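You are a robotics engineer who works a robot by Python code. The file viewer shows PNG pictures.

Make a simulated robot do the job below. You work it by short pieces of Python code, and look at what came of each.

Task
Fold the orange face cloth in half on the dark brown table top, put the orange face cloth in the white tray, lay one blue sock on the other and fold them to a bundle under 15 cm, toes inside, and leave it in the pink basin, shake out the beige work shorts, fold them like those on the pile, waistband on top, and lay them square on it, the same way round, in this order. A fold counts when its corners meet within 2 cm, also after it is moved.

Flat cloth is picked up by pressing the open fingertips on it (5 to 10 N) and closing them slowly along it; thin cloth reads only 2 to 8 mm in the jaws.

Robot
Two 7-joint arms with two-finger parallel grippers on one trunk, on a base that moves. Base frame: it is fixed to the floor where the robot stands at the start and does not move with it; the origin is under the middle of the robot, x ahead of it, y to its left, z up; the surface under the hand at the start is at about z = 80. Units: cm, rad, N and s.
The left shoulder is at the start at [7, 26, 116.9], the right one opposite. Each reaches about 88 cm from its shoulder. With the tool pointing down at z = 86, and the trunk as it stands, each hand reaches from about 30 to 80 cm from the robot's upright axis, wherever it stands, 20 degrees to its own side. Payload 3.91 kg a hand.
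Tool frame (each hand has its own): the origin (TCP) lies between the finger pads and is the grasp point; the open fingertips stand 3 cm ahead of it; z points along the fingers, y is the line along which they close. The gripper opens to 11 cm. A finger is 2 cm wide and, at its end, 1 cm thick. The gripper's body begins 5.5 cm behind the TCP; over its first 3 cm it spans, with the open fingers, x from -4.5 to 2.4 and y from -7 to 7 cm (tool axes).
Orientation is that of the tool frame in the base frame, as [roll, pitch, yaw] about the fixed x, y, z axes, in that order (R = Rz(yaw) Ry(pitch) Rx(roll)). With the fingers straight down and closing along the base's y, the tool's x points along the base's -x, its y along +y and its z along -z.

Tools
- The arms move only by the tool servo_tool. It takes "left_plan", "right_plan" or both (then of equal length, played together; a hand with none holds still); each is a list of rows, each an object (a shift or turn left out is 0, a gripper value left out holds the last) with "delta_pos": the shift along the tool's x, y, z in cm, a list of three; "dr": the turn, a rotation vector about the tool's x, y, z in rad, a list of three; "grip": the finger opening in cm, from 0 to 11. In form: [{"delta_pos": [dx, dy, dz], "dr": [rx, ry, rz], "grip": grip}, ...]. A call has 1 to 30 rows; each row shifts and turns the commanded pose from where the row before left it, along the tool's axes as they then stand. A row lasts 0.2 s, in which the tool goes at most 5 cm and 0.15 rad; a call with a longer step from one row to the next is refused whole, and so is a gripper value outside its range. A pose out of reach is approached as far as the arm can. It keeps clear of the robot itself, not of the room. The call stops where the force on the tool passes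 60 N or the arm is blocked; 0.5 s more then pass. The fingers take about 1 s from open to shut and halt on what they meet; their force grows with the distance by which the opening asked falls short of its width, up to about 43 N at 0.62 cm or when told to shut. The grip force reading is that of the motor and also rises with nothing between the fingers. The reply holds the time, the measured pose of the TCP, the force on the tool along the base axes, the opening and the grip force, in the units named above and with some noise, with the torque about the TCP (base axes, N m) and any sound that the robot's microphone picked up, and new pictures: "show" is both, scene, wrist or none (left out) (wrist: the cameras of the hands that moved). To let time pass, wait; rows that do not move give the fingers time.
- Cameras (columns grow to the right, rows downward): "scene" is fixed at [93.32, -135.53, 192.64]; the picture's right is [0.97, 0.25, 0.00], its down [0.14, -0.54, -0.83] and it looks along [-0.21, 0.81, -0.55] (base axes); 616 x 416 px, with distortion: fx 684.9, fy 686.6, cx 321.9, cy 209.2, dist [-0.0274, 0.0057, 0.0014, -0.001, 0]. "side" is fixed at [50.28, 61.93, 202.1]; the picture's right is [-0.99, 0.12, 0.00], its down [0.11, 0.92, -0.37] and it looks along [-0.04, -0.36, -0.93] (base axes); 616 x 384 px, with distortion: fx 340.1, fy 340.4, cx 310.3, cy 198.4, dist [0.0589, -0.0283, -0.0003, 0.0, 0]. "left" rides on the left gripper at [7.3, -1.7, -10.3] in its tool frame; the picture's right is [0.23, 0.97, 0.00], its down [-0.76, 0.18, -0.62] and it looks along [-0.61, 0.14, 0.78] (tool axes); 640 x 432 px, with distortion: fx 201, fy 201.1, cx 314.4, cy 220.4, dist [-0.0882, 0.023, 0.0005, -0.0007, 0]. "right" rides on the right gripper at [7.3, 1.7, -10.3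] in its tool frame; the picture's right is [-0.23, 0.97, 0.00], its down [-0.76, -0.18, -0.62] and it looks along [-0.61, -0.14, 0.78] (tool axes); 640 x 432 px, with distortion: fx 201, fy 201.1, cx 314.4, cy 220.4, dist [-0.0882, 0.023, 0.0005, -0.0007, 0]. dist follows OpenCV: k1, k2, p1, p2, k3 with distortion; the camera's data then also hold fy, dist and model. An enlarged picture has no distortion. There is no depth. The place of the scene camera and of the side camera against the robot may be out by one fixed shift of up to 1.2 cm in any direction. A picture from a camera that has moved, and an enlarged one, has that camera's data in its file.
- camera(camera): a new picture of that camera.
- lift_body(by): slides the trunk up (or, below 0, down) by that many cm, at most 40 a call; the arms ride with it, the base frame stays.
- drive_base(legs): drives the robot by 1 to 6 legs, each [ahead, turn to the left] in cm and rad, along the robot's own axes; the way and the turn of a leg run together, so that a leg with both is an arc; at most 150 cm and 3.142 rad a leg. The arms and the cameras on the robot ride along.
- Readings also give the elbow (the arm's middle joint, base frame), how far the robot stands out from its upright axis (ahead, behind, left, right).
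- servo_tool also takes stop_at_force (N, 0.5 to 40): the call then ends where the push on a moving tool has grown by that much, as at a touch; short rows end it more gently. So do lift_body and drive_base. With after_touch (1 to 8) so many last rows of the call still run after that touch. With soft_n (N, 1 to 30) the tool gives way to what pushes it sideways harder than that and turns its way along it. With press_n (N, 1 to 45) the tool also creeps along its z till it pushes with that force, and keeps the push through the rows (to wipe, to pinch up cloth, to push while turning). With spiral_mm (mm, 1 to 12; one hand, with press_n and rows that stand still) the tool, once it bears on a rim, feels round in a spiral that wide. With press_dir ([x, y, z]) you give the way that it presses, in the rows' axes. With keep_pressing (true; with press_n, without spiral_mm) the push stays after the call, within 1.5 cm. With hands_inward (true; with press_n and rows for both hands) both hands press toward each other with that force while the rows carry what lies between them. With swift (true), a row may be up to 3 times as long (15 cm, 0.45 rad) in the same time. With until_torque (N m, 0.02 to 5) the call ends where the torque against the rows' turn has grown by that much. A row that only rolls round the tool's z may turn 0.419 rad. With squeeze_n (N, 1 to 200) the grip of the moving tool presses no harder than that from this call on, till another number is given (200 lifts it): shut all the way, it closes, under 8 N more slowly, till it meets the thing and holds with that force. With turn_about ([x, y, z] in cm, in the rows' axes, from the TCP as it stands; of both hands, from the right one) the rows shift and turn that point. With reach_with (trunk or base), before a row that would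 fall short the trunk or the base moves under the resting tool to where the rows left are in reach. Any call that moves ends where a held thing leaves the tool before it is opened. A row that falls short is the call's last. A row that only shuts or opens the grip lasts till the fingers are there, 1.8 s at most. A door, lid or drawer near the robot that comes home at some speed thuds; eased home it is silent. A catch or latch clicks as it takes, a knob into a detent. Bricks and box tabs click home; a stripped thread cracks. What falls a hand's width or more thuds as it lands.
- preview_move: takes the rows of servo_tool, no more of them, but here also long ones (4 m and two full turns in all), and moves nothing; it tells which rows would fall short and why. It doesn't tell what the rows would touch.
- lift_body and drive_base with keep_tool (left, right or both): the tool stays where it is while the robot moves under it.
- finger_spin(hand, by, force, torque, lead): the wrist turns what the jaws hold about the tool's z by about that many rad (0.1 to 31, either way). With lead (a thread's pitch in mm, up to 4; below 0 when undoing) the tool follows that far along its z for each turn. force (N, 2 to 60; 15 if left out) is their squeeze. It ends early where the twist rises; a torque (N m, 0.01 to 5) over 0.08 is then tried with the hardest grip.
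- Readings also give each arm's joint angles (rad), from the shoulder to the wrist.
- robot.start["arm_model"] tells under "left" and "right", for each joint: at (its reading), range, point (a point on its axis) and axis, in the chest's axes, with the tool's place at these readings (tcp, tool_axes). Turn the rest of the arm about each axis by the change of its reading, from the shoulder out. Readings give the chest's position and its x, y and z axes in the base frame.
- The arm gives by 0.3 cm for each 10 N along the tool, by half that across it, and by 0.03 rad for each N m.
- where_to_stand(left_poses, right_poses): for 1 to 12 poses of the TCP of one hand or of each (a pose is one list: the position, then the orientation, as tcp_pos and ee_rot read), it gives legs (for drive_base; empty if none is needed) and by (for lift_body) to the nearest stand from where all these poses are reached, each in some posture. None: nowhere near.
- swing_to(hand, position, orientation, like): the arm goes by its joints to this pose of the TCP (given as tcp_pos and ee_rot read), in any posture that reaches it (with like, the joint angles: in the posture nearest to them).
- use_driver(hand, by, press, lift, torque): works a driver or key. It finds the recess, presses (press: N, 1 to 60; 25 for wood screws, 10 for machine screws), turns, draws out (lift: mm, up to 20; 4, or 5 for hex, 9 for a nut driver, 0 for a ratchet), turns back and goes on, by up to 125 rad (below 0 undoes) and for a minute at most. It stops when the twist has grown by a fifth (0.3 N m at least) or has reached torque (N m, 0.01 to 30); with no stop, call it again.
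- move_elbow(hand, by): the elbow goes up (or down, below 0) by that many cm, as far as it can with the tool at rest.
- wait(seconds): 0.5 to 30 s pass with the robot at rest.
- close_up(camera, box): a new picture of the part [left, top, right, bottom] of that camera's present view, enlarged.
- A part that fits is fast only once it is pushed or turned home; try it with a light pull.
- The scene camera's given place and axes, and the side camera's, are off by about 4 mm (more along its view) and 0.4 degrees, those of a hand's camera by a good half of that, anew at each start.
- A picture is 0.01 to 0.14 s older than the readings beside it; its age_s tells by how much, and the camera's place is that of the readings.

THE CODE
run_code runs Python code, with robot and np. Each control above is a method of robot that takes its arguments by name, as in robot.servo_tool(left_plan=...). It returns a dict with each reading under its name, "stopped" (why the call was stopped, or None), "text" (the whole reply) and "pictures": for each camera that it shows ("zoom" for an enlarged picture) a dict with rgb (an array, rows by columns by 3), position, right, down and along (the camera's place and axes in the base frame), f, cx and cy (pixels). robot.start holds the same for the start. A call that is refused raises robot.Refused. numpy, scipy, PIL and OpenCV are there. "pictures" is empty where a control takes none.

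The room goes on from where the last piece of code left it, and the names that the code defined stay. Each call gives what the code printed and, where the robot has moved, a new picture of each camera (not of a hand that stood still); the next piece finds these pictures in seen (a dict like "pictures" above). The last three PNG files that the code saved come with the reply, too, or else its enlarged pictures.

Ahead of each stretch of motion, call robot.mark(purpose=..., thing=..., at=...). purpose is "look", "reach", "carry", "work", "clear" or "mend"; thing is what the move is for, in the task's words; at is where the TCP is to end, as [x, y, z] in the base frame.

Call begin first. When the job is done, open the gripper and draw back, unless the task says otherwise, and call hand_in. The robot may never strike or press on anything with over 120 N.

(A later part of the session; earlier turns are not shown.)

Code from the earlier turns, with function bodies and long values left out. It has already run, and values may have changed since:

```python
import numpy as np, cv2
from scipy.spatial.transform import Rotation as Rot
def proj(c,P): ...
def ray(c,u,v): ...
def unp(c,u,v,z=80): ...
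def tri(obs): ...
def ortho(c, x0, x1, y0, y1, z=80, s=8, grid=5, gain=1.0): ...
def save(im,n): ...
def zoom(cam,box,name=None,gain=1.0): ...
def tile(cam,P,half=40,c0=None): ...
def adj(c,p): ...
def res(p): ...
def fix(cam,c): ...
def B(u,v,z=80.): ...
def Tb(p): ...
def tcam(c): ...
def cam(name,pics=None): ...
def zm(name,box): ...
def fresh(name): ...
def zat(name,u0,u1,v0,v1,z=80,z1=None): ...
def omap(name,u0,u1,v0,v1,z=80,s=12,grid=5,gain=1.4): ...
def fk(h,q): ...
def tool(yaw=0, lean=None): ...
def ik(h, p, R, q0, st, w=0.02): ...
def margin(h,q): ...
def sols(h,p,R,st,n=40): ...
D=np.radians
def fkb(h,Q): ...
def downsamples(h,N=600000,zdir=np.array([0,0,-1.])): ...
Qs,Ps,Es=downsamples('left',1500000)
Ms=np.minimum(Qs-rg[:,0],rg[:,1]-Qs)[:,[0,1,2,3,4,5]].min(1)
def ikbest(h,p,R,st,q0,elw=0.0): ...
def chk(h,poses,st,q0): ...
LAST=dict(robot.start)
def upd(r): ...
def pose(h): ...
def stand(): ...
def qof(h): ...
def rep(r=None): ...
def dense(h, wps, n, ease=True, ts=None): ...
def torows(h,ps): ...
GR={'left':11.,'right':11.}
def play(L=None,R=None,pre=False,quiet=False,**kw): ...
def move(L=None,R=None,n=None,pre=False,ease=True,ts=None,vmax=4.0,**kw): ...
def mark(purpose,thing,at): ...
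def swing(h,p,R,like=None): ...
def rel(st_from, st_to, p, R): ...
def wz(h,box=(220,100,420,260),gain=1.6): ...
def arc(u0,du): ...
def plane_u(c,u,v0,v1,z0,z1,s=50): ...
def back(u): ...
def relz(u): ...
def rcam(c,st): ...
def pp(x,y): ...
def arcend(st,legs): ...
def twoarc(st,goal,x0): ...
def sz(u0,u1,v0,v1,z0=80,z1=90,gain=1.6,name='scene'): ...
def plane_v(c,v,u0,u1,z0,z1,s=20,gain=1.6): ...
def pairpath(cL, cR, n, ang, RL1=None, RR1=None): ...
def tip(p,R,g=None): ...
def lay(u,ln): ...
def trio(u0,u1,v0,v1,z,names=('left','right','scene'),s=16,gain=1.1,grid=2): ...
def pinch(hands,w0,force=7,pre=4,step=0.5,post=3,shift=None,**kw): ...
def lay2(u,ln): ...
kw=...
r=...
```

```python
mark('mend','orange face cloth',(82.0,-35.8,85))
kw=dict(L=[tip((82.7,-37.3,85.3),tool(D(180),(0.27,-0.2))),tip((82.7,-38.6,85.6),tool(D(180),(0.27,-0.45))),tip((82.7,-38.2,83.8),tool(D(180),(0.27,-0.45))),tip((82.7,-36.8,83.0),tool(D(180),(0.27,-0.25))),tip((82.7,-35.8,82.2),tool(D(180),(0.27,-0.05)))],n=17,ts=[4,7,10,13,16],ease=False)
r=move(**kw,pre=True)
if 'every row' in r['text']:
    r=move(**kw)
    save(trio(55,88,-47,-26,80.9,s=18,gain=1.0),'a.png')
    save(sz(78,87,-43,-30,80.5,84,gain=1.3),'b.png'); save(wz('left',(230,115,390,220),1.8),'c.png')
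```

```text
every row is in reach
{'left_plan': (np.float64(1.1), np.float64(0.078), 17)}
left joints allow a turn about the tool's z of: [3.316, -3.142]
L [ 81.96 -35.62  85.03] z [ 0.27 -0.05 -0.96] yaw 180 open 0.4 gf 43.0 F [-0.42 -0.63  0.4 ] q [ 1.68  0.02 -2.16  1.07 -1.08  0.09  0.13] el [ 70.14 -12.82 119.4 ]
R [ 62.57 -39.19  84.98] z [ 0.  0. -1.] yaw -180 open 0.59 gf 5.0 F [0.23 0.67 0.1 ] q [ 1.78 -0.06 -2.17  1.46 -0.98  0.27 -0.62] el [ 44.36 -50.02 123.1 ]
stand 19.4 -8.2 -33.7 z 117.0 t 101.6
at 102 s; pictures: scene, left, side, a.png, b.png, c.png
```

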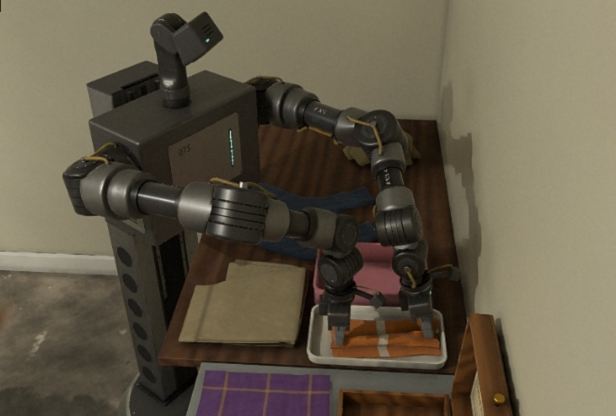

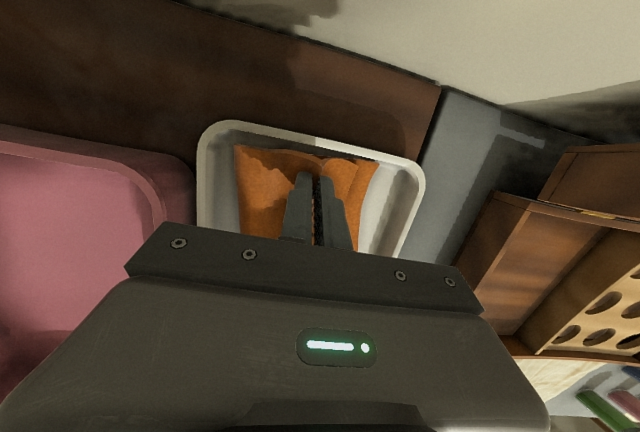

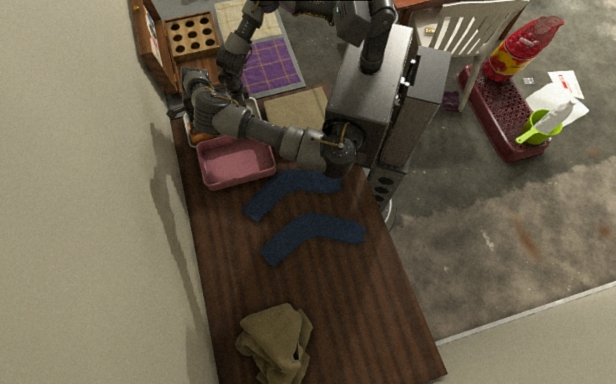

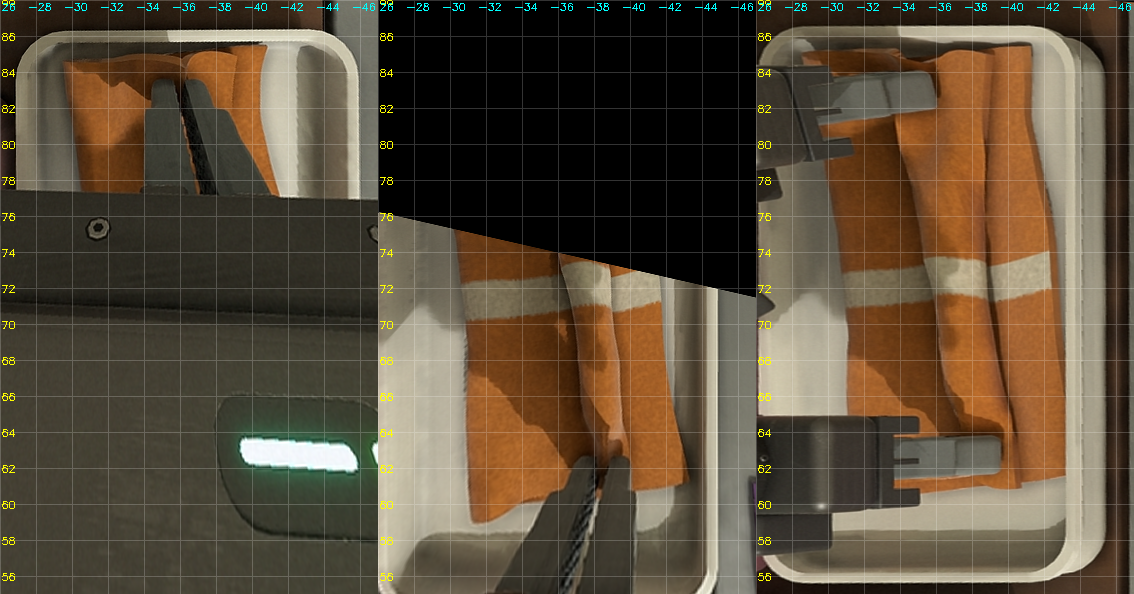

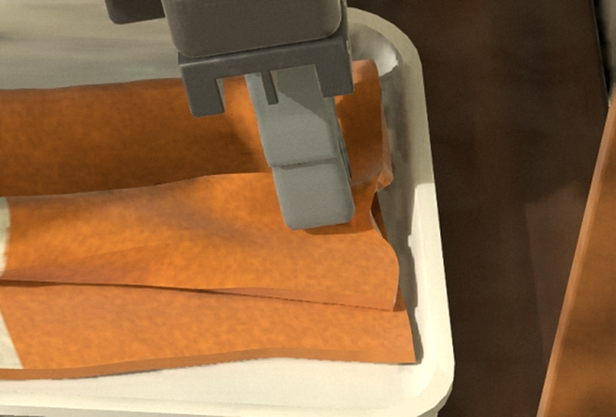

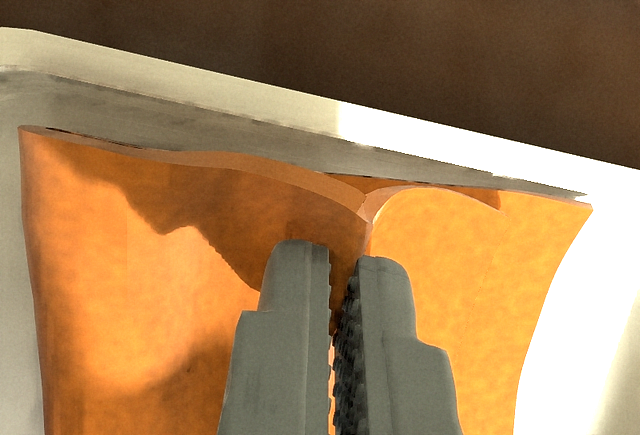

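```python
def unpinch(spec,force=4,steps=6,pre=4):
    # spec: hand -> (final opening, table-frame shift of the TCP)
    a={}
    for h,(w,s) in spec.items():
        p,R=pose(h); s=R.T@np.array(s,float); w0=max(LAST[h+'_opening'],0.5); w1=w0+0.75
        ws=np.linspace(w1,w,steps)
        a[h+'_plan']=[{'delta_pos':[0,0,0]}]*pre+[{'delta_pos':[float(x) for x in s/steps*(k>0)],'grip':float(ws[k])} for k in range(steps)]+[{'delta_pos':[float(x) for x in s/steps]},{'delta_pos':[0,0,0]}]; GR[h]=w
    r=upd(robot.servo_tool(**a,press_n=force)); rep(r); return r
rep()
mark('clear','orange face cloth',(78,-35,95))
r=unpinch({'left':(3.0,(0,-1.1,0)),'right':(3.4,(0,-1.4,0))},steps=5)
pl,Rl=pose('left'); pr,Rr=pose('right')
r=move(L=[(pl+[0,0,4],Rl,None),tip((77,-33,93),tool(D(180),(0.15,0)))],R=[(pr+[0,0,4],Rr,None),tip((59,-37,93),tool(D(180)))],vmax=2.5)
save(trio(55,88,-47,-26,80.9,s=18,gain=1.0),'a.png')
save(sz(55,87,-46,-27,80,84,gain=1.0),'b.png')
```

```text
L [ 81.96 -35.62  85.03] z [ 0.27 -0.05 -0.96] yaw 180 open 0.4 gf 43.0 F [-0.42 -0.63  0.4 ] q [ 1.68  0.02 -2.16  1.07 -1.08  0.09  0.13] el [ 70.14 -12.82 119.4 ]
R [ 62.57 -39.19  84.98] z [ 0.  0. -1.] yaw -180 open 0.59 gf 5.0 F [0.23 0.67 0.1 ] q [ 1.78 -0.06 -2.17  1.46 -0.98  0.27 -0.62] el [ 44.36 -50.02 123.1 ]
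stand 19.4 -8.2 -33.7 z 117.0 t 101.6
left joints allow a turn about the tool's z of: [3.316, -3.316] | right joints allow a turn about the tool's z of: [3.84, -2.443]
L [ 82.18 -36.76  84.37] z [ 0.26 -0.05 -0.96] yaw 180 open 3.0 gf 0.1 F [-0.47 -0.32  1.7 ] q [ 1.66 -0.02 -2.17  0.98 -1.07  0.12  0.1 ] el [ 69.29 -14.09 118.4 ]
R [ 62.59 -40.6   84.24] z [ 0.  0. -1.] yaw -180 open 3.45 gf 0.0 F [-0.4   0.58  1.9 ] q [ 1.76 -0.04 -2.18  1.44 -0.97  0.27 -0.66] el [ 44.11 -50.78 122.5 ]
stand 19.4 -8.2 -33.7 z 117.0 t 108.9
left joints allow a turn about the tool's z of: [3.491, -2.793] | right joints allow a turn about the tool's z of: [3.491, -2.793]
L [ 76.57 -33.06  95.85] z [ 0.15 -0.   -0.99] yaw 180 open 3.0 gf 0.0 F [-0.15 -0.28  0.  ] q [ 1.91  0.09 -2.07  1.35 -1.23  0.29  0.26] el [ 70.16  -9.98 128.3 ]
R [ 59.04 -36.94  95.93] z [-0.  0. -1.] yaw 180 open 3.45 gf 0.1 F [-0.09  0.63 -0.2 ] q [ 1.98  0.01 -2.    1.7  -1.1   0.36 -0.48] el [ 41.31 -51.07 131.  ]
stand 19.4 -8.2 -33.7 z 117.0 t 111.4
at 111 s; pictures: scene, right, left, side, a.png, b.png
```

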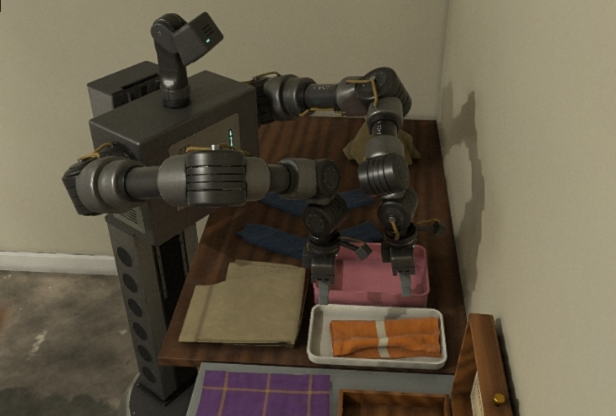

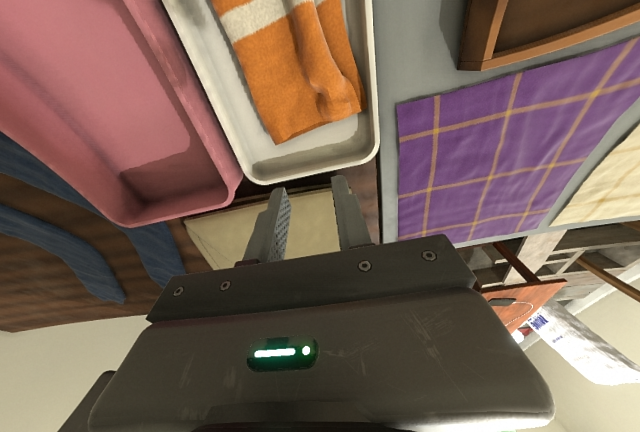

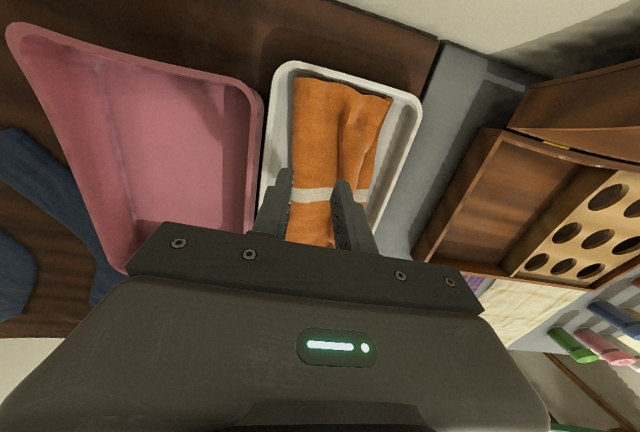

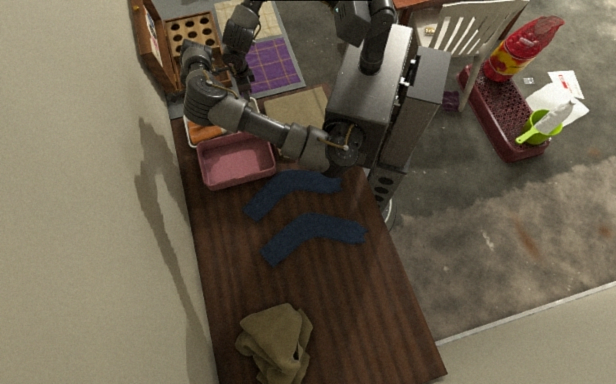

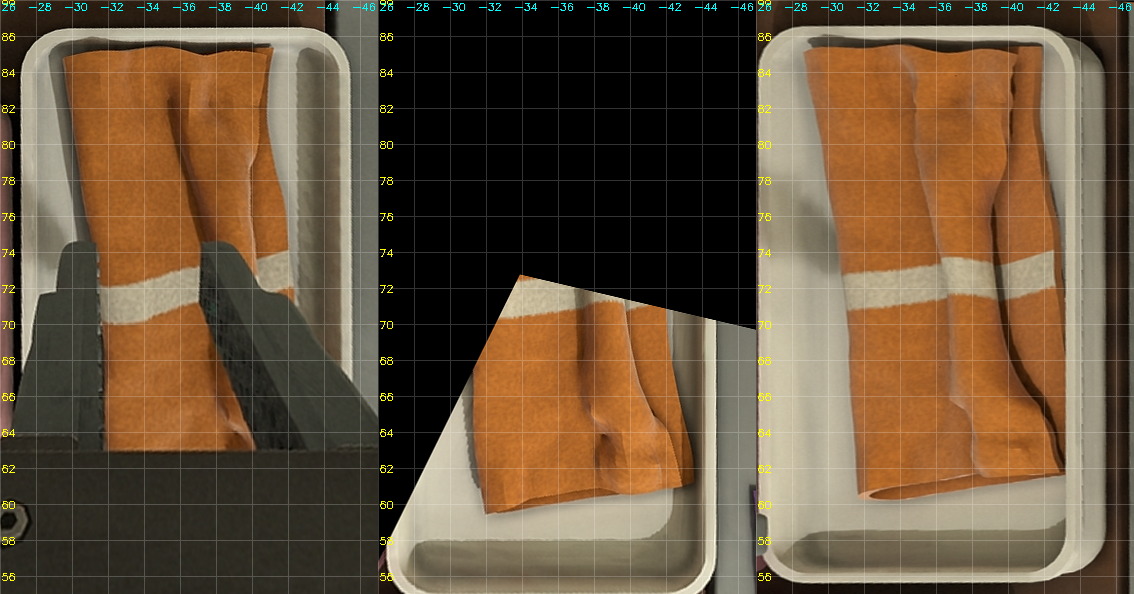

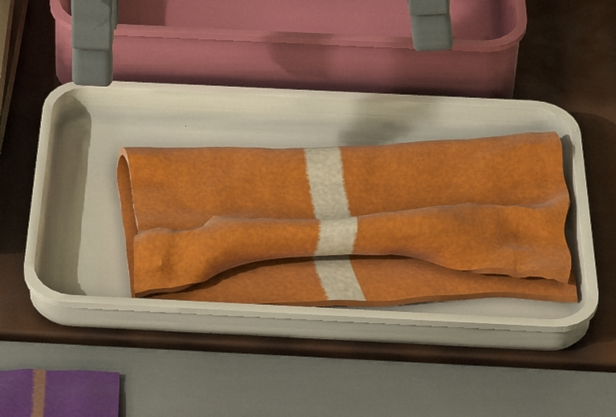

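```python
SK=zat('side',24,76,-12,34); SK2=zat('scene',24,76,-12,34)
save(np.hstack([ortho(SK,24,76,-12,34,z=80.4,s=13,grid=2,gain=2.2),ortho(SK2,24,76,-12,34,z=80.4,s=13,grid=2,gain=2.2)]),'a.png')
save(sz(26,40,-3,32,80,82,gain=3),'b.png'); save(sz(60,74,-3,30,80,82,gain=3),'c.png')
```

```text
at 111 s; pictures: a.png, b.png, c.png
```

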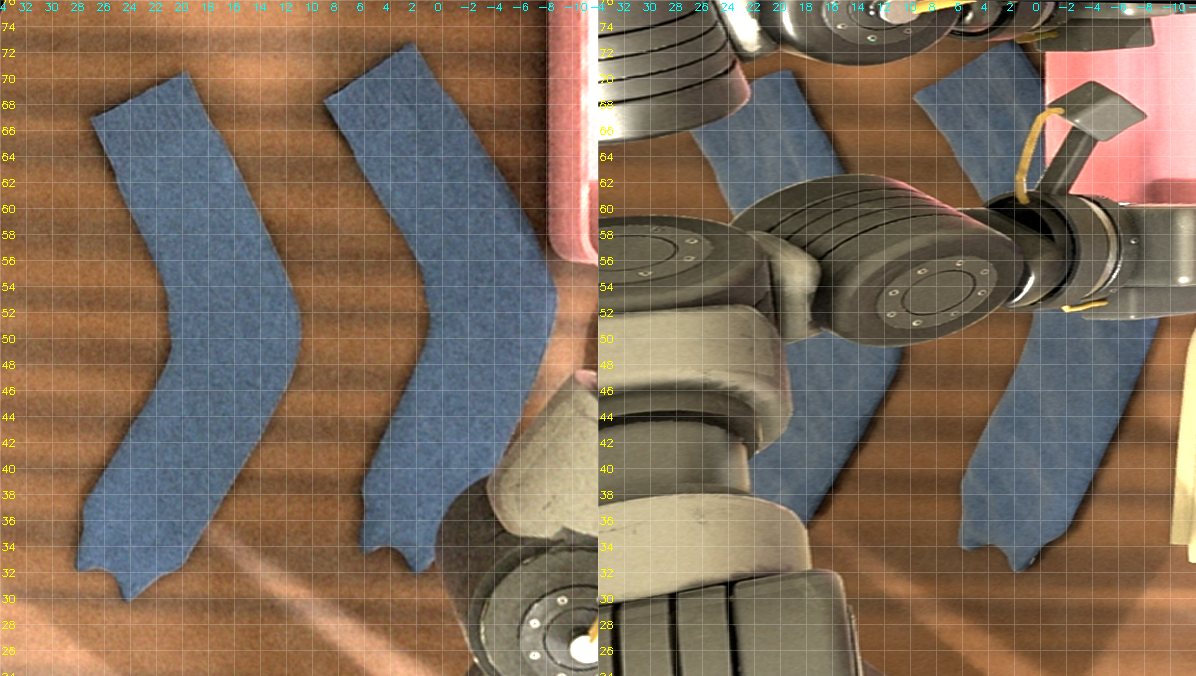

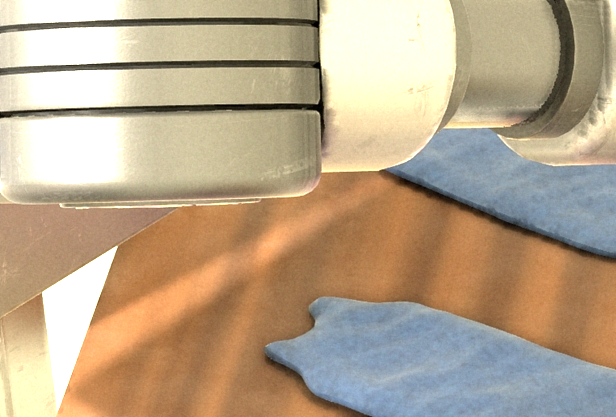

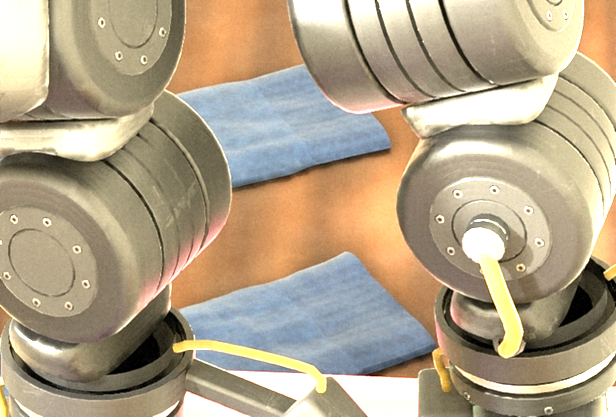

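```python
from scipy.spatial import cKDTree
tree=cKDTree(Ps)
def marg(h,p,st):
    Rs=Rot.from_euler('z',st[2]).as_matrix(); pc=Rs.T@(np.array(p,float)-[st[0],st[1],st[3]])
    if h=='right': pc=pc*[1,-1,1]
    i=tree.query_ball_point(pc,2.0)
    return Ms[i].max()*min(1,len(i)/4) if i else -0.1
need=[('left',(36.5,2.35,83.4)),('left',(34.6,24.3,84)),('left',(35.5,10,98)),('right',(68.4,4.25,83.4)),('right',(66.4,22.2,84)),('right',(67,10,98)),('left',(61,20,88)),('right',(56,18,84)),('right',(66,-16,86))]
best=[]
for u0 in range(0,16,2):
  for v0 in range(-20,4,2):
    for ps in range(20,50,4):
      for zc in (117,124):
        st=(u0,v0,D(ps),zc); m=[marg(h,p,st) for h,p in need]; best.append((min(m),u0,v0,ps,zc,np.round(m,2)))
best.sort(key=lambda a:-a[0])
for b in best[:12]: print(b)
```

```text
(np.float64(0.18150024131808046), 10, -10, 32, 117, array([0.18, 0.36, 0.24, 0.39, 0.2 , 0.31, 0.21, 0.29, 0.35]))
(np.float64(0.1806964884685284), 12, -14, 36, 117, array([0.2 , 0.36, 0.23, 0.39, 0.2 , 0.34, 0.18, 0.29, 0.32]))
(np.float64(0.1710041035561189), 10, -12, 36, 117, array([0.18, 0.37, 0.24, 0.37, 0.25, 0.29, 0.17, 0.37, 0.32]))
(np.float64(0.1710041035561189), 14, -16, 40, 117, array([0.23, 0.39, 0.23, 0.39, 0.25, 0.29, 0.17, 0.29, 0.27]))
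(np.float64(0.16381042318538852), 12, -12, 36, 117, array([0.16, 0.36, 0.24, 0.39, 0.2 , 0.21, 0.17, 0.29, 0.27]))
(np.float64(0.16345247250813313), 14, -14, 40, 117, array([0.16, 0.36, 0.19, 0.39, 0.31, 0.26, 0.17, 0.37, 0.23]))
(np.float64(0.15936104937007345), 14, -18, 40, 124, array([0.23, 0.35, 0.26, 0.41, 0.17, 0.32, 0.16, 0.25, 0.39]))
(np.float64(0.15913259186466977), 14, -14, 36, 117, array([0.18, 0.26, 0.16, 0.4 , 0.2 , 0.34, 0.24, 0.29, 0.27]))
(np.float64(0.15803055328928242), 14, -14, 36, 124, array([0.16, 0.36, 0.16, 0.3 , 0.17, 0.4 , 0.24, 0.31, 0.4 ]))
(np.float64(0.15393746163546784), 14, -16, 40, 124, array([0.16, 0.43, 0.25, 0.43, 0.22, 0.39, 0.15, 0.32, 0.4 ]))
(np.float64(0.14484591896786053), 12, -12, 32, 117, array([0.18, 0.26, 0.16, 0.34, 0.14, 0.34, 0.26, 0.23, 0.36]))
(np.float64(0.14428652721445706), 12, -16, 40, 117, array([0.2 , 0.39, 0.27, 0.37, 0.19, 0.29, 0.14, 0.37, 0.27]))
at 111 s; pictures: none, as the robot has not moved
```

```python
stS=(11,-11.5,D(34.5),116.9)
legs=twoarc(stand(),np.array(stS[:3]),[-1,0.7,-9,0.5]); print(legs)
def sweep(legs,every=5):
    tr=arcend(stand(),legs)
    for t in tr[::every]:
        s_=(*t,stand()[3]); o=[]
        for h in ('left','right'):
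            p,R=pose(h); o.append(rel(stand(),s_,p,R)[0][:2]); o.append(rel(stand(),s_,p+R@[9.5,0,-10.3],R)[0][:2]); o.append(rel(stand(),s_,Tb(LAST[h+'_elbow']),R)[0][:2])
        col=max(t[0]+x*np.cos(t[2])-y*np.sin(t[2]) for x in (-6,-17) for y in (-10.5,10.5))
        print(np.round([t[0],t[1],np.degrees(t[2])],1),'col %.1f'%col,'L tcp/cam/el',*np.round(o[:3]),'R',*np.round(o[3:]))
sweep(legs)
gBt,gAt=(36.5,2.35),(34.6,24.3); gBc,gAc=(68.4,4.25),(66.45,22.2)
chk('left',[((*gBt,83.5),tool(D(159.1))),((35.5,11,98),tool(D(155))),((*gAt,84),tool(D(152.4))),((61,20,88),tool(D(200)))],stS,[1.7,0,-2.1,1.8,-1,0.1,-1.0])
chk('right',[((*gBc,83.5),tool(D(-150.2))),((67.5,10,98),tool(D(-154))),((*gAc,84),tool(D(-157.2))),((56,18,84),tool(D(-157)))],stS,qof('right'))
```

```text
[[0.17535525359331836, 0.7152834349044537], [-9.247777989028977, 0.4758596582830415]]
[ 19.4  -8.2 -33.7] col 20.2 L tcp/cam/el [ 77. -33.] [ 84. -33.] [ 70. -10.] R [ 59. -37.] [ 69. -37.] [ 41. -51.]
[ 19.4  -8.2 -23.5] col 18.1 L tcp/cam/el [ 80. -23.] [ 88. -21.] [70. -1.] R [ 64. -29.] [ 73. -28.] [ 49. -47.]
[ 19.5  -8.2 -13.3] col 16.0 L tcp/cam/el [ 82. -12.] [89. -9.] [68.  8.] R [ 67. -21.] [ 76. -18.] [ 55. -41.]
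[19.5 -8.2 -3. ] col 14.1 L tcp/cam/el [81. -0.] [88.  4.] [64. 16.] R [ 68. -13.] [77. -8.] [ 60. -34.]
[19.6 -8.2  7.2] col 14.9 L tcp/cam/el [79. 10.] [85. 16.] [59. 24.] R [68. -4.] [76.  2.] [ 64. -26.]
[17.3 -8.7 14.1] col 14.0 L tcp/cam/el [74. 17.] [79. 23.] [53. 28.] R [65.  1.] [72.  8.] [ 64. -21.]
[15.1 -9.4 20.9] col 13.2 L tcp/cam/el [68. 23.] [73. 29.] [46. 31.] R [61.  6.] [67. 14.] [ 63. -16.]
[ 13.  -10.3  27.7] col 12.5 L tcp/cam/el [62. 28.] [66. 35.] [39. 33.] R [57. 11.] [62. 19.] [ 61. -12.]
[ 11.  -11.5  34.5] col 12.0 L tcp/cam/el [55. 32.] [58. 40.] [31. 35.] R [52. 15.] [56. 24.] [59. -7.]
left [36.5  2.4 83.5] err 0.00 m 0.14 [ 1.67 -0.26 -1.94  2.11 -1.19 -0.11 -0.21] [ 38.61  23.79 119.23]
left [35.5 11.  98. ] err 0.00 m 0.19 [ 2.17  0.02 -1.92  2.33 -0.93  0.23 -0.34] [ 29.47  30.27 137.41]
left [34.6 24.3 84. ] err 0.00 m 0.31 [ 1.77  0.33 -2.14  2.2  -1.05 -0.13 -0.88] [ 26.23  42.58 122.61]
left [61 20 88] err 0.00 m 0.17 [ 1.74 -0.23 -2.14  1.   -1.13  0.46 -0.54] [ 38.03  25.05 121.49]
right [68.4  4.2 83.5] err 0.00 m 0.41 [ 1.73  0.34 -2.14  1.55 -1.06  0.16 -0.28] [ 67.23 -16.8  120.97]
right [67.5 10.  98. ] err 0.00 m 0.38 [ 2.03  0.18 -2.19  1.47 -1.09  0.5  -0.15] [ 62.52 -13.02 131.86]
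right [66.4 22.2 84. ] err 0.00 m 0.16 [ 1.61 -0.24 -2.28  0.65 -1.12  0.58 -0.35] [ 54.99   0.82 116.34]
right [56 18 84] err 0.00 m 0.33 [ 1.71 -0.07 -2.1   1.38 -1.06  0.24  0.1 ] [ 59.26  -3.38 120.74]
at 111 s; pictures: none, as the robot has not moved
```

```python
mark('reach','blue sock',(*gBt,83.5))
legs=[[-3.0,0.72],[-6.7,0.45]]
print(arcend(stand(),legs)[-1])
r=upd(robot.drive_base(legs=legs)); rep(r)
save(np.hstack([omap('left',24,76,-12,34,z=80.4,s=12,grid=2,gain=1.8),omap('right',24,76,-12,34,z=80.4,s=12,grid=2,gain=1.8)]),'a.png')
```

```text
[10.31 -9.85  0.58]
L [54.75 33.97 95.89] z [ 0.06  0.14 -0.99] yaw -112 open 3.0 gf 0.0 F [ 0.26 -0.25  0.2 ] q [ 1.91  0.09 -2.07  1.35 -1.23  0.29  0.26] el [ 30.87  36.65 128.3 ]
R [51.86 16.31 95.89] z [ 0. -0. -1.] yaw -112 open 3.45 gf 0.1 F [-0.14 -0.18 -0.2 ] q [ 1.98  0.01 -2.    1.7  -1.1   0.36 -0.47] el [ 58.22  -5.3  131.  ]
stand 10.2 -10.0 34.3 z 117.0 t 115.2
at 115 s; pictures: scene, right, left, side, a.png
```

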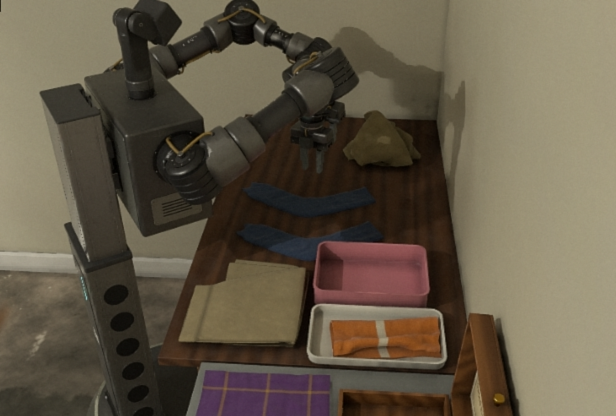

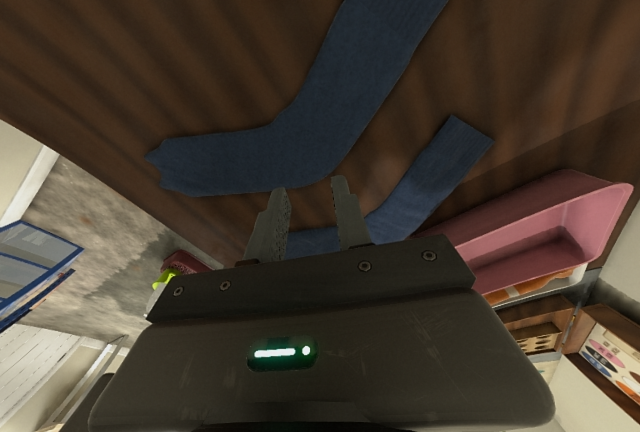

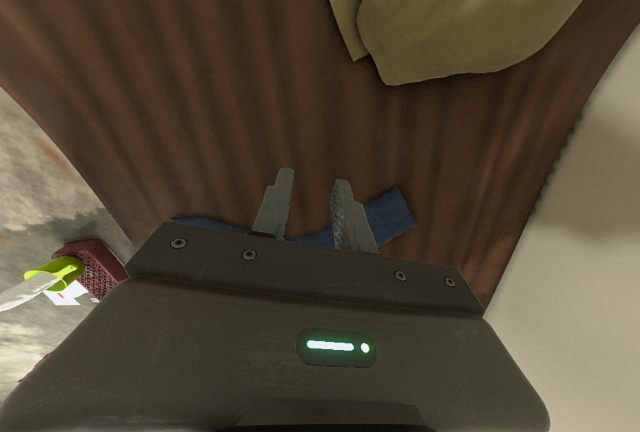

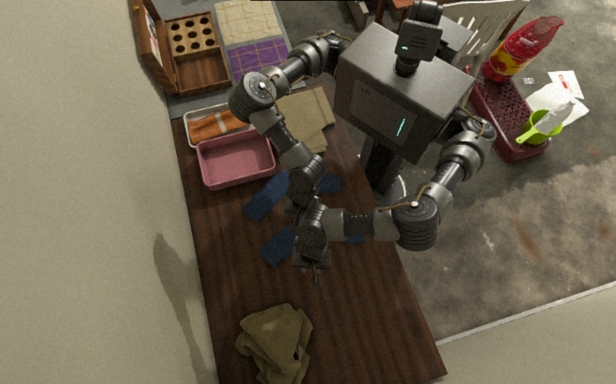

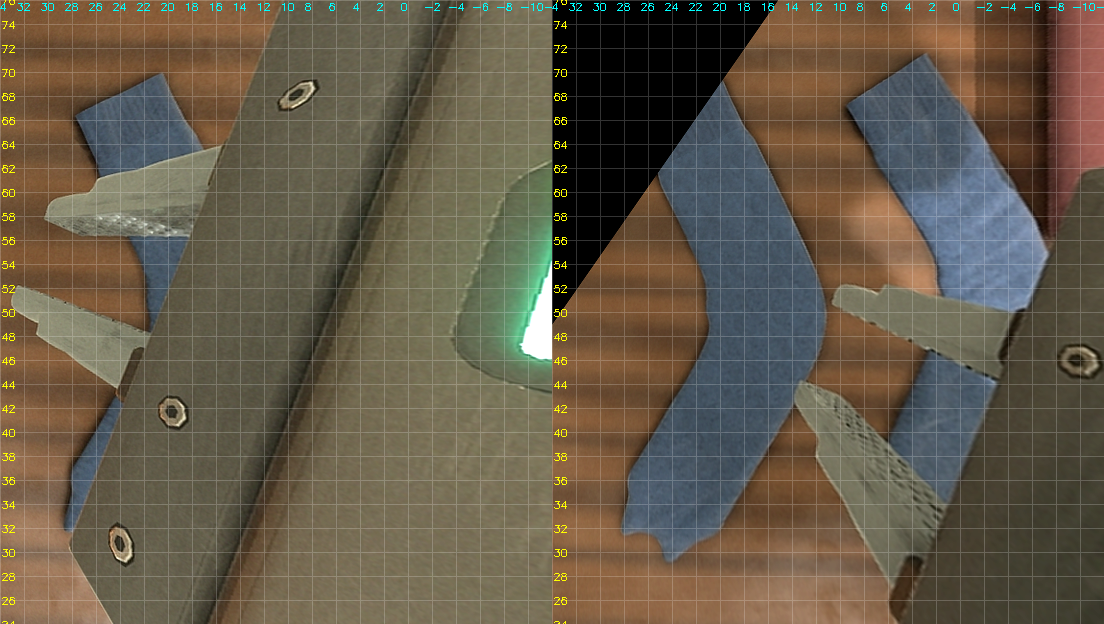

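```python
gBt,gAt=(36.1,2.3),(34.2,24.2); gBc,gAc=(67.7,4.35),(65.8,22.3)
RBt,RBc,RAt,RAc=tool(D(159.1)),tool(D(-150.2)),tool(D(152.4)),tool(D(-157.2))
kw=dict(L=[((42,24,95),tool(D(-145)),4.2),((37,8,91),tool(D(170)),None),((*gBt,86.5),RBt,None),((*gBt,84.1),None,None)],
        R=[((62,7,95),tool(D(-130)),4.2),((67,4.6,91),tool(D(-146)),None),((*gBc,86.5),RBc,None),((*gBc,84.1),None,None)],ts=[5,10,13,15])
r=move(**kw,pre=True)
if 'every row' in r['text']:
    r=move(**kw)
    save(wz('left',(150,40,480,270),2.0),'a.png'); save(wz('right',(150,40,480,270),2.0),'b.png')
```

```text
every row is in reach
{'left_plan': (np.float64(3.38), np.float64(0.139), 19), 'right_plan': (np.float64(2.89), np.float64(0.056), 19)}
left joints allow a turn about the tool's z of: [2.793, -3.142] | right joints allow a turn about the tool's z of: [3.316, -2.793]
L [36.04  2.33 84.11] z [ 0.  0. -1.] yaw 159 open 4.2 gf 0.0 F [ 0.24 -0.35  0.  ] q [ 1.74 -0.33 -1.97  2.09 -1.1  -0.07 -0.17] el [ 38.26  22.85 121.6 ]
R [67.59  4.28 84.09] z [ 0. -0. -1.] yaw -150 open 4.25 gf 0.1 F [-0.29  0.06 -0.3 ] q [ 1.76  0.38 -2.16  1.61 -1.05  0.15 -0.27] el [ 66.68 -16.65 121.8 ]
stand 10.1 -10.0 34.3 z 116.9 t 119.2
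at 119 s; pictures: scene, right, left, side, a.png, b.png
```

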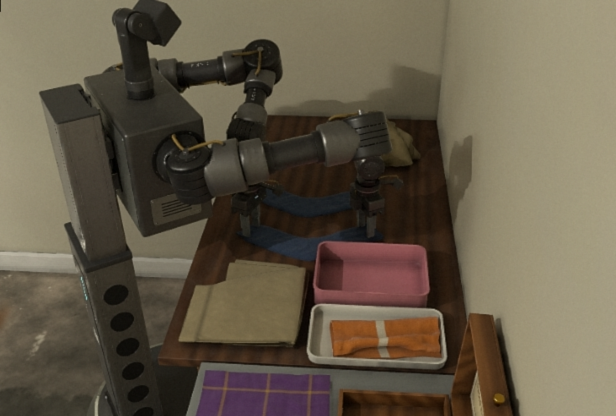

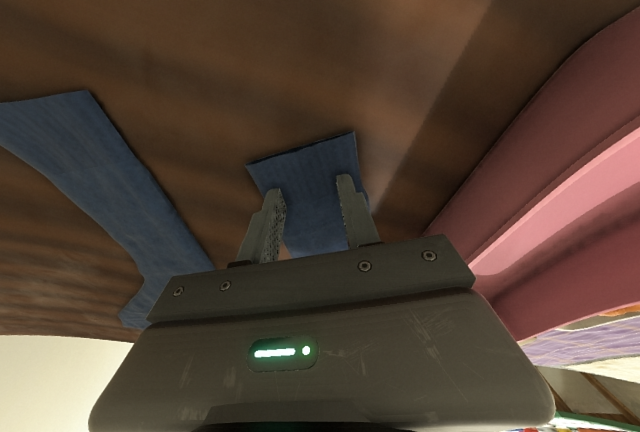

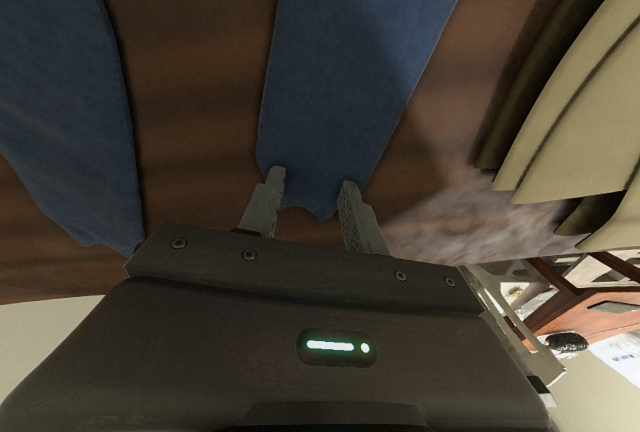

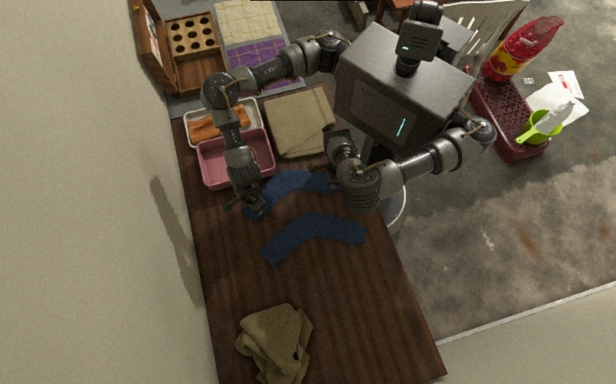

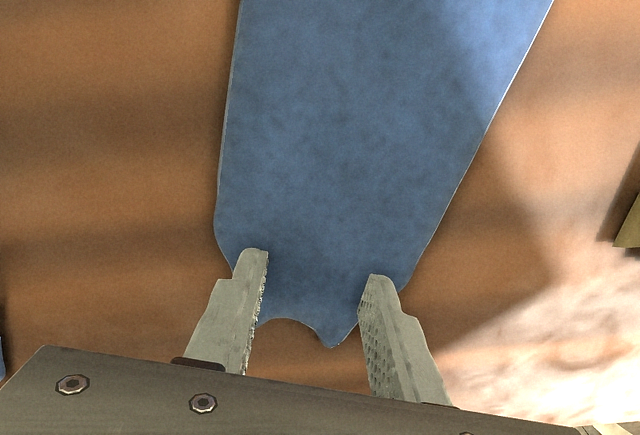

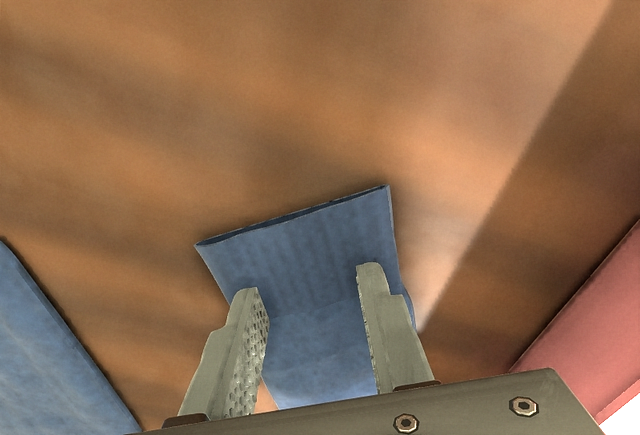

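```python
def pinch(hands,w0,force=7,pre=5,step=0.5,post=3,shift=None,**kw):
    a={}; steps=max(3,int(round(w0/step))); ws=[w0*(1-(k+1)/steps) for k in range(steps)]
    for h in hands:
        p,R=pose(h); s=np.zeros(3) if shift is None else R.T@np.array(shift[h],float)
        rows=[{'delta_pos':[0,0,0]} for _ in range(pre)]
        for k in range(steps): rows.append({'delta_pos':[float(x) for x in (s/(steps-1) if k else 0*s)],'grip':float(max(ws[k],0))})
        rows+=[{'delta_pos':[0,0,0]} for _ in range(post)]
        a[h+'_plan']=rows; GR[h]=0.0
    r=upd(robot.servo_tool(**a,press_n=force,**kw)); rep(r); return r
r=pinch(['left','right'],4.2,post=4)
save(wz('left',(200,80,440,250),2.0),'a.png'); save(wz('right',(200,80,440,250),2.0),'b.png'); save(sz(30,74,-10,10,80,86,gain=2.5),'c.png')
```

```text
left_mean force: [0.38, -0.12, 5.68] | right_mean force: [-0.28, -0.03, 5.93] | left joints allow a turn about the tool's z of: [2.793, -3.142] | right joints allow a turn about the tool's z of: [3.316, -2.793]
L [35.94  2.25 83.21] z [ 0. -0. -1.] yaw 159 open 0.33 gf 42.6 F [0.39 0.44 6.2 ] q [ 1.72 -0.33 -1.99  2.08 -1.1  -0.1  -0.17] el [ 38.35  22.83 120.7 ]
R [67.55  4.36 83.22] z [ 0.  0. -1.] yaw -150 open 0.36 gf 43.0 F [-0.7  -0.48  6.7 ] q [ 1.73  0.38 -2.16  1.6  -1.04  0.13 -0.28] el [ 66.79 -16.57 121.1 ]
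stand 10.1 -10.0 34.3 z 116.9 t 125.2
at 125 s; pictures: scene, right, left, side, a.png, b.png, c.png
```

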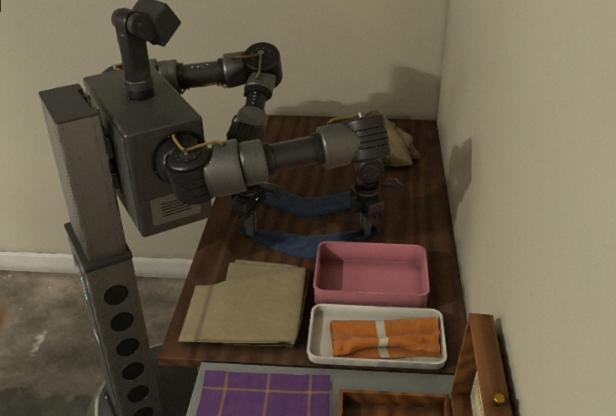

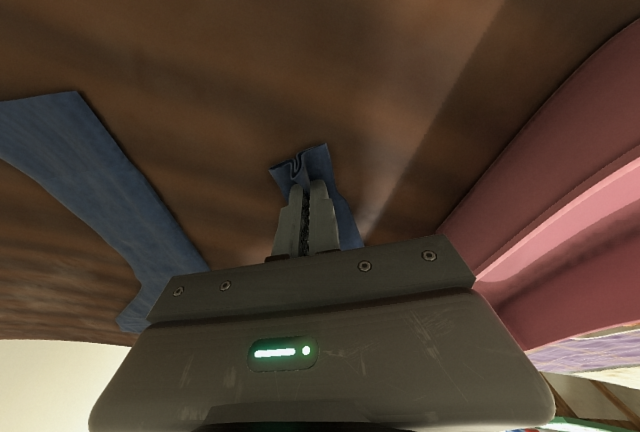

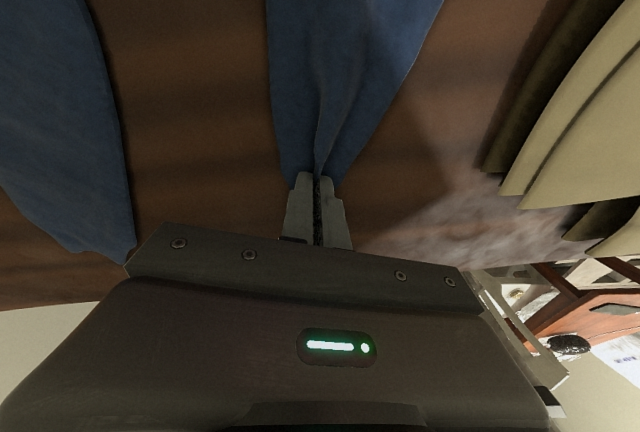

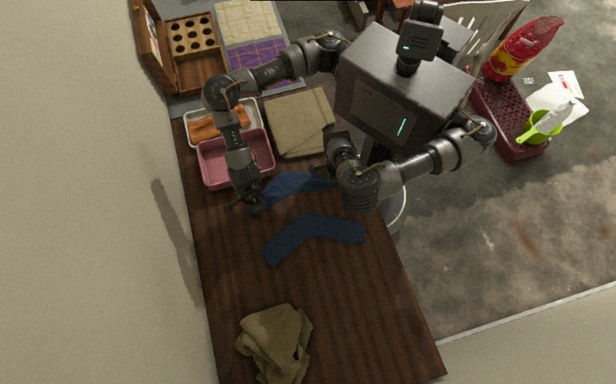

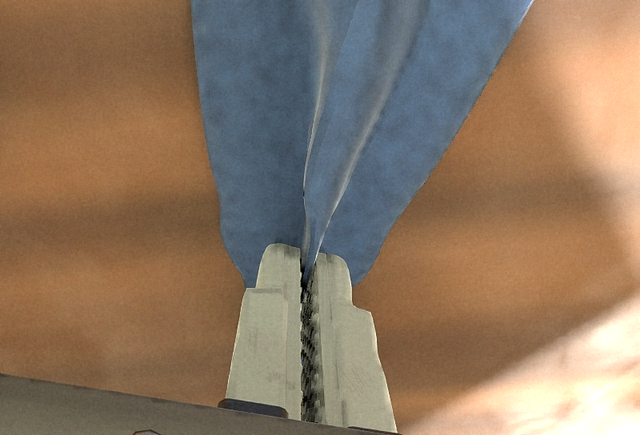

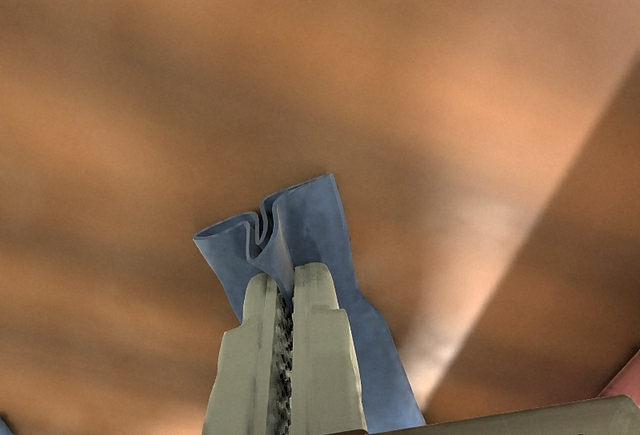

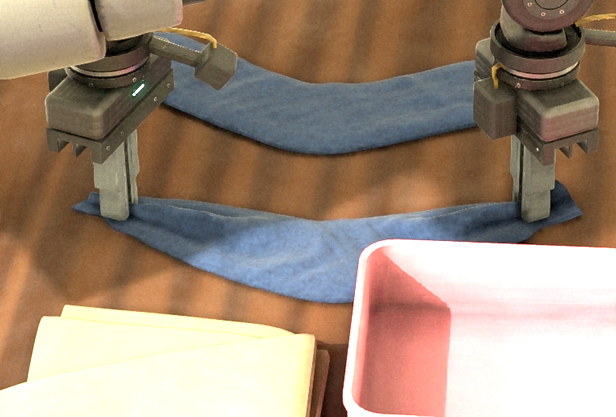

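```python
mark('carry','blue sock',(*gAt,84.3))
def onA(off,h,Rt=RAt,Rc=RAc,slack=0.0):
    # both grips moved back from their places on the other sock by off (toward the heel), at tip height h
    a=np.array(gAt); b=np.array(gAc); e=(b-a)/np.linalg.norm(b-a); n=np.array([-e[1],e[0]])
    return ((*(a-off*n+slack*e/2),83+h),Rt,None),((*(b-off*n-slack*e/2),83+h),Rc,None)
l1,r1=onA(13,15.5,tool(D(165)),tool(D(-168)),0.4)
r=move(L=[((36.0,4,90),RBt,None),l1],R=[((67.5,5.5,90),RBc,None),r1],vmax=2.2)
save(sz(28,74,5,25,80,98,gain=2.5),'c.png'); save(omap('side',24,76,-4,34,z=81,s=13,grid=2,gain=2.2),'a.png')
```

```text
left joints allow a turn about the tool's z of: [2.793, -2.967] | right joints allow a turn about the tool's z of: [2.967, -3.316]
L [33.75 11.21 98.24] z [-0.  0. -1.] yaw 165 open 0.33 gf 43.2 F [ 0.04 -0.31 -0.2 ] q [ 2.04  0.02 -1.73  2.36 -1.14  0.23 -0.09] el [ 30.62  33.13 133.6 ]
R [64.87  9.38 98.16] z [-0. -0. -1.] yaw -168 open 0.36 gf 42.9 F [-0.23 -0.16 -0.5 ] q [ 1.98  0.28 -2.03  1.59 -1.23  0.39  0.11] el [ 63.5  -14.02 130.5 ]
stand 10.1 -10.0 34.3 z 116.9 t 127.9
at 128 s; pictures: scene, right, left, side, c.png, a.png
```

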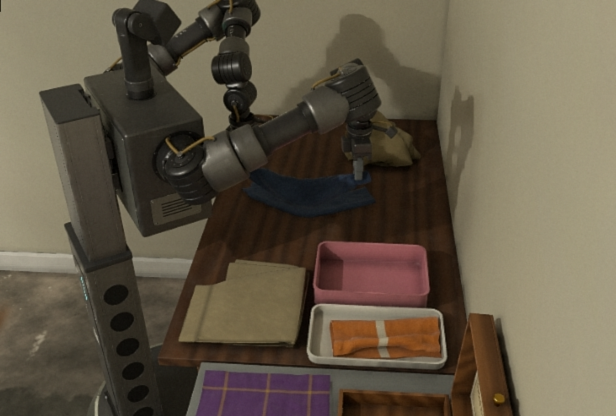

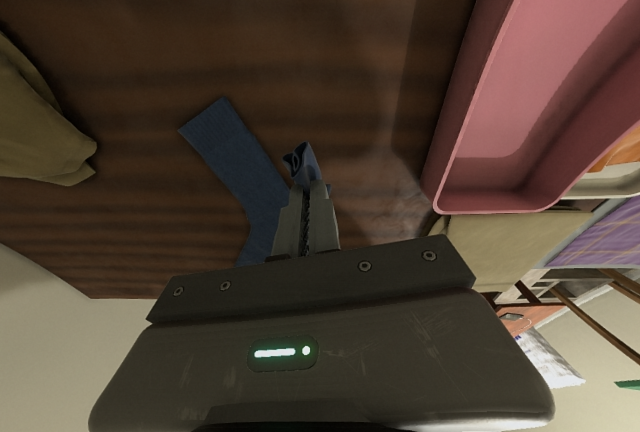

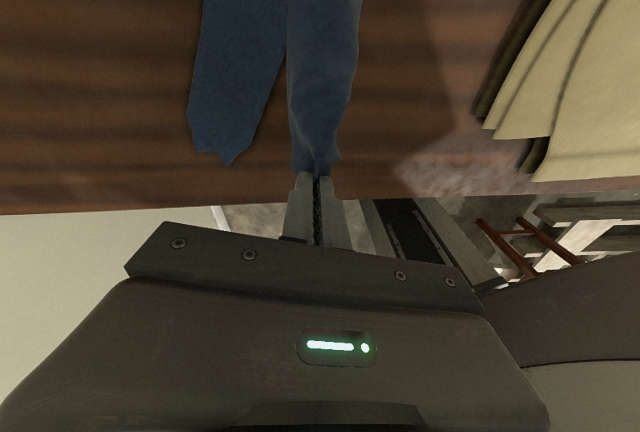

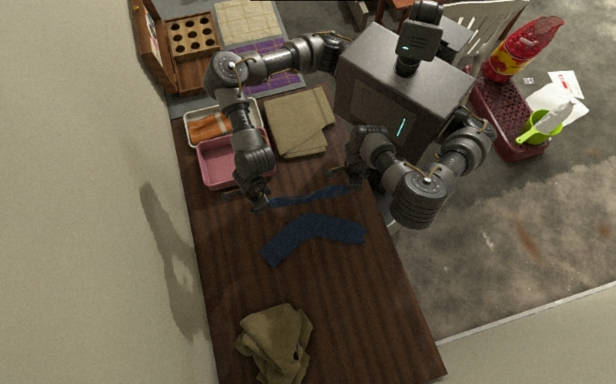

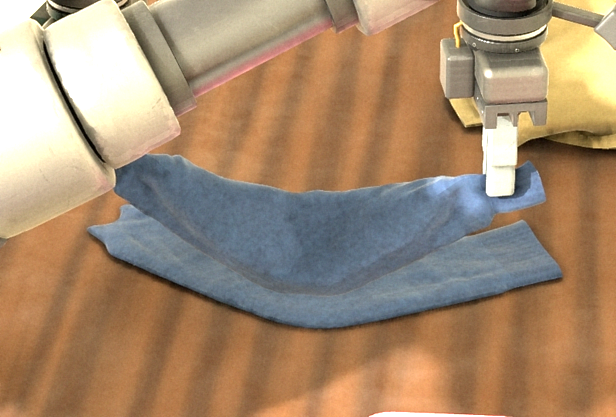

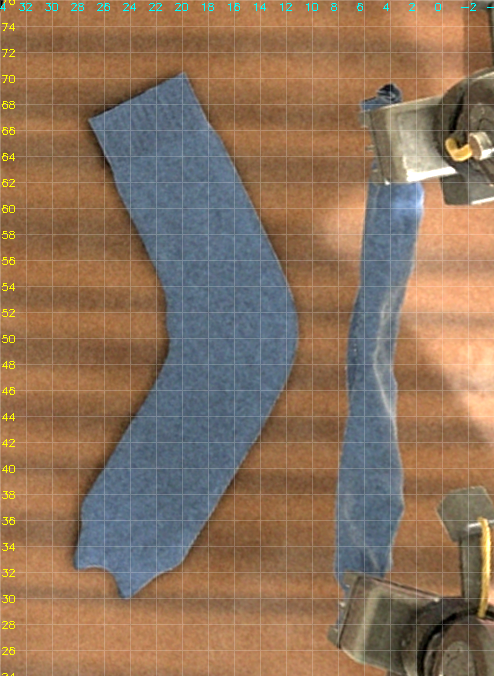

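```python
wl=[];wr=[]
for off,h,f in [(11.8,11.2,0.1),(8.5,8.6,0.4),(4.6,5.2,0.7),(1.6,2.6,0.9),(0,1.3,1)]:
    l,r_=onA(off,h,tool(D(165+(152.4-165)*f)),tool(D(-168+(168-157.2)*f)),0.4); wl.append(l); wr.append(r_)
kw=dict(L=wl,R=wr,vmax=1.5)
r=move(**kw,pre=True)
if 'every row' in r['text']:
    r=move(**kw)
    save(sz(28,74,8,28,80,86,gain=2.5),'c.png'); save(np.hstack([omap(n,24,76,4,34,z=80.4,s=13,grid=2,gain=2.2) for n in ('side','left','right')]),'a.png')
```

```text
every row is in reach
{'left_plan': (np.float64(1.47), np.float64(0.022), 16), 'right_plan': (np.float64(1.47), np.float64(0.019), 16)}
left joints allow a turn about the tool's z of: [2.094, -3.84] | right joints allow a turn about the tool's z of: [3.665, -2.967]
L [34.38 24.25 84.3 ] z [ 0. -0. -1.] yaw 153 open 0.33 gf 43.0 F [ 0.18 -0.64 -0.1 ] q [ 1.72  0.31 -2.05  2.2  -1.14 -0.13 -0.82] el [ 26.41  43.89 121.  ]
R [65.62 22.31 84.28] z [-0. -0. -1.] yaw -157 open 0.36 gf 43.1 F [-0.43 -0.12  0.1 ] q [ 1.66 -0.16 -2.26  0.84 -1.07  0.52 -0.27] el [ 56.38   0.64 118.2 ]
stand 10.1 -10.0 34.3 z 116.9 t 131.6
at 132 s; pictures: scene, right, left, side, c.png, a.png
```

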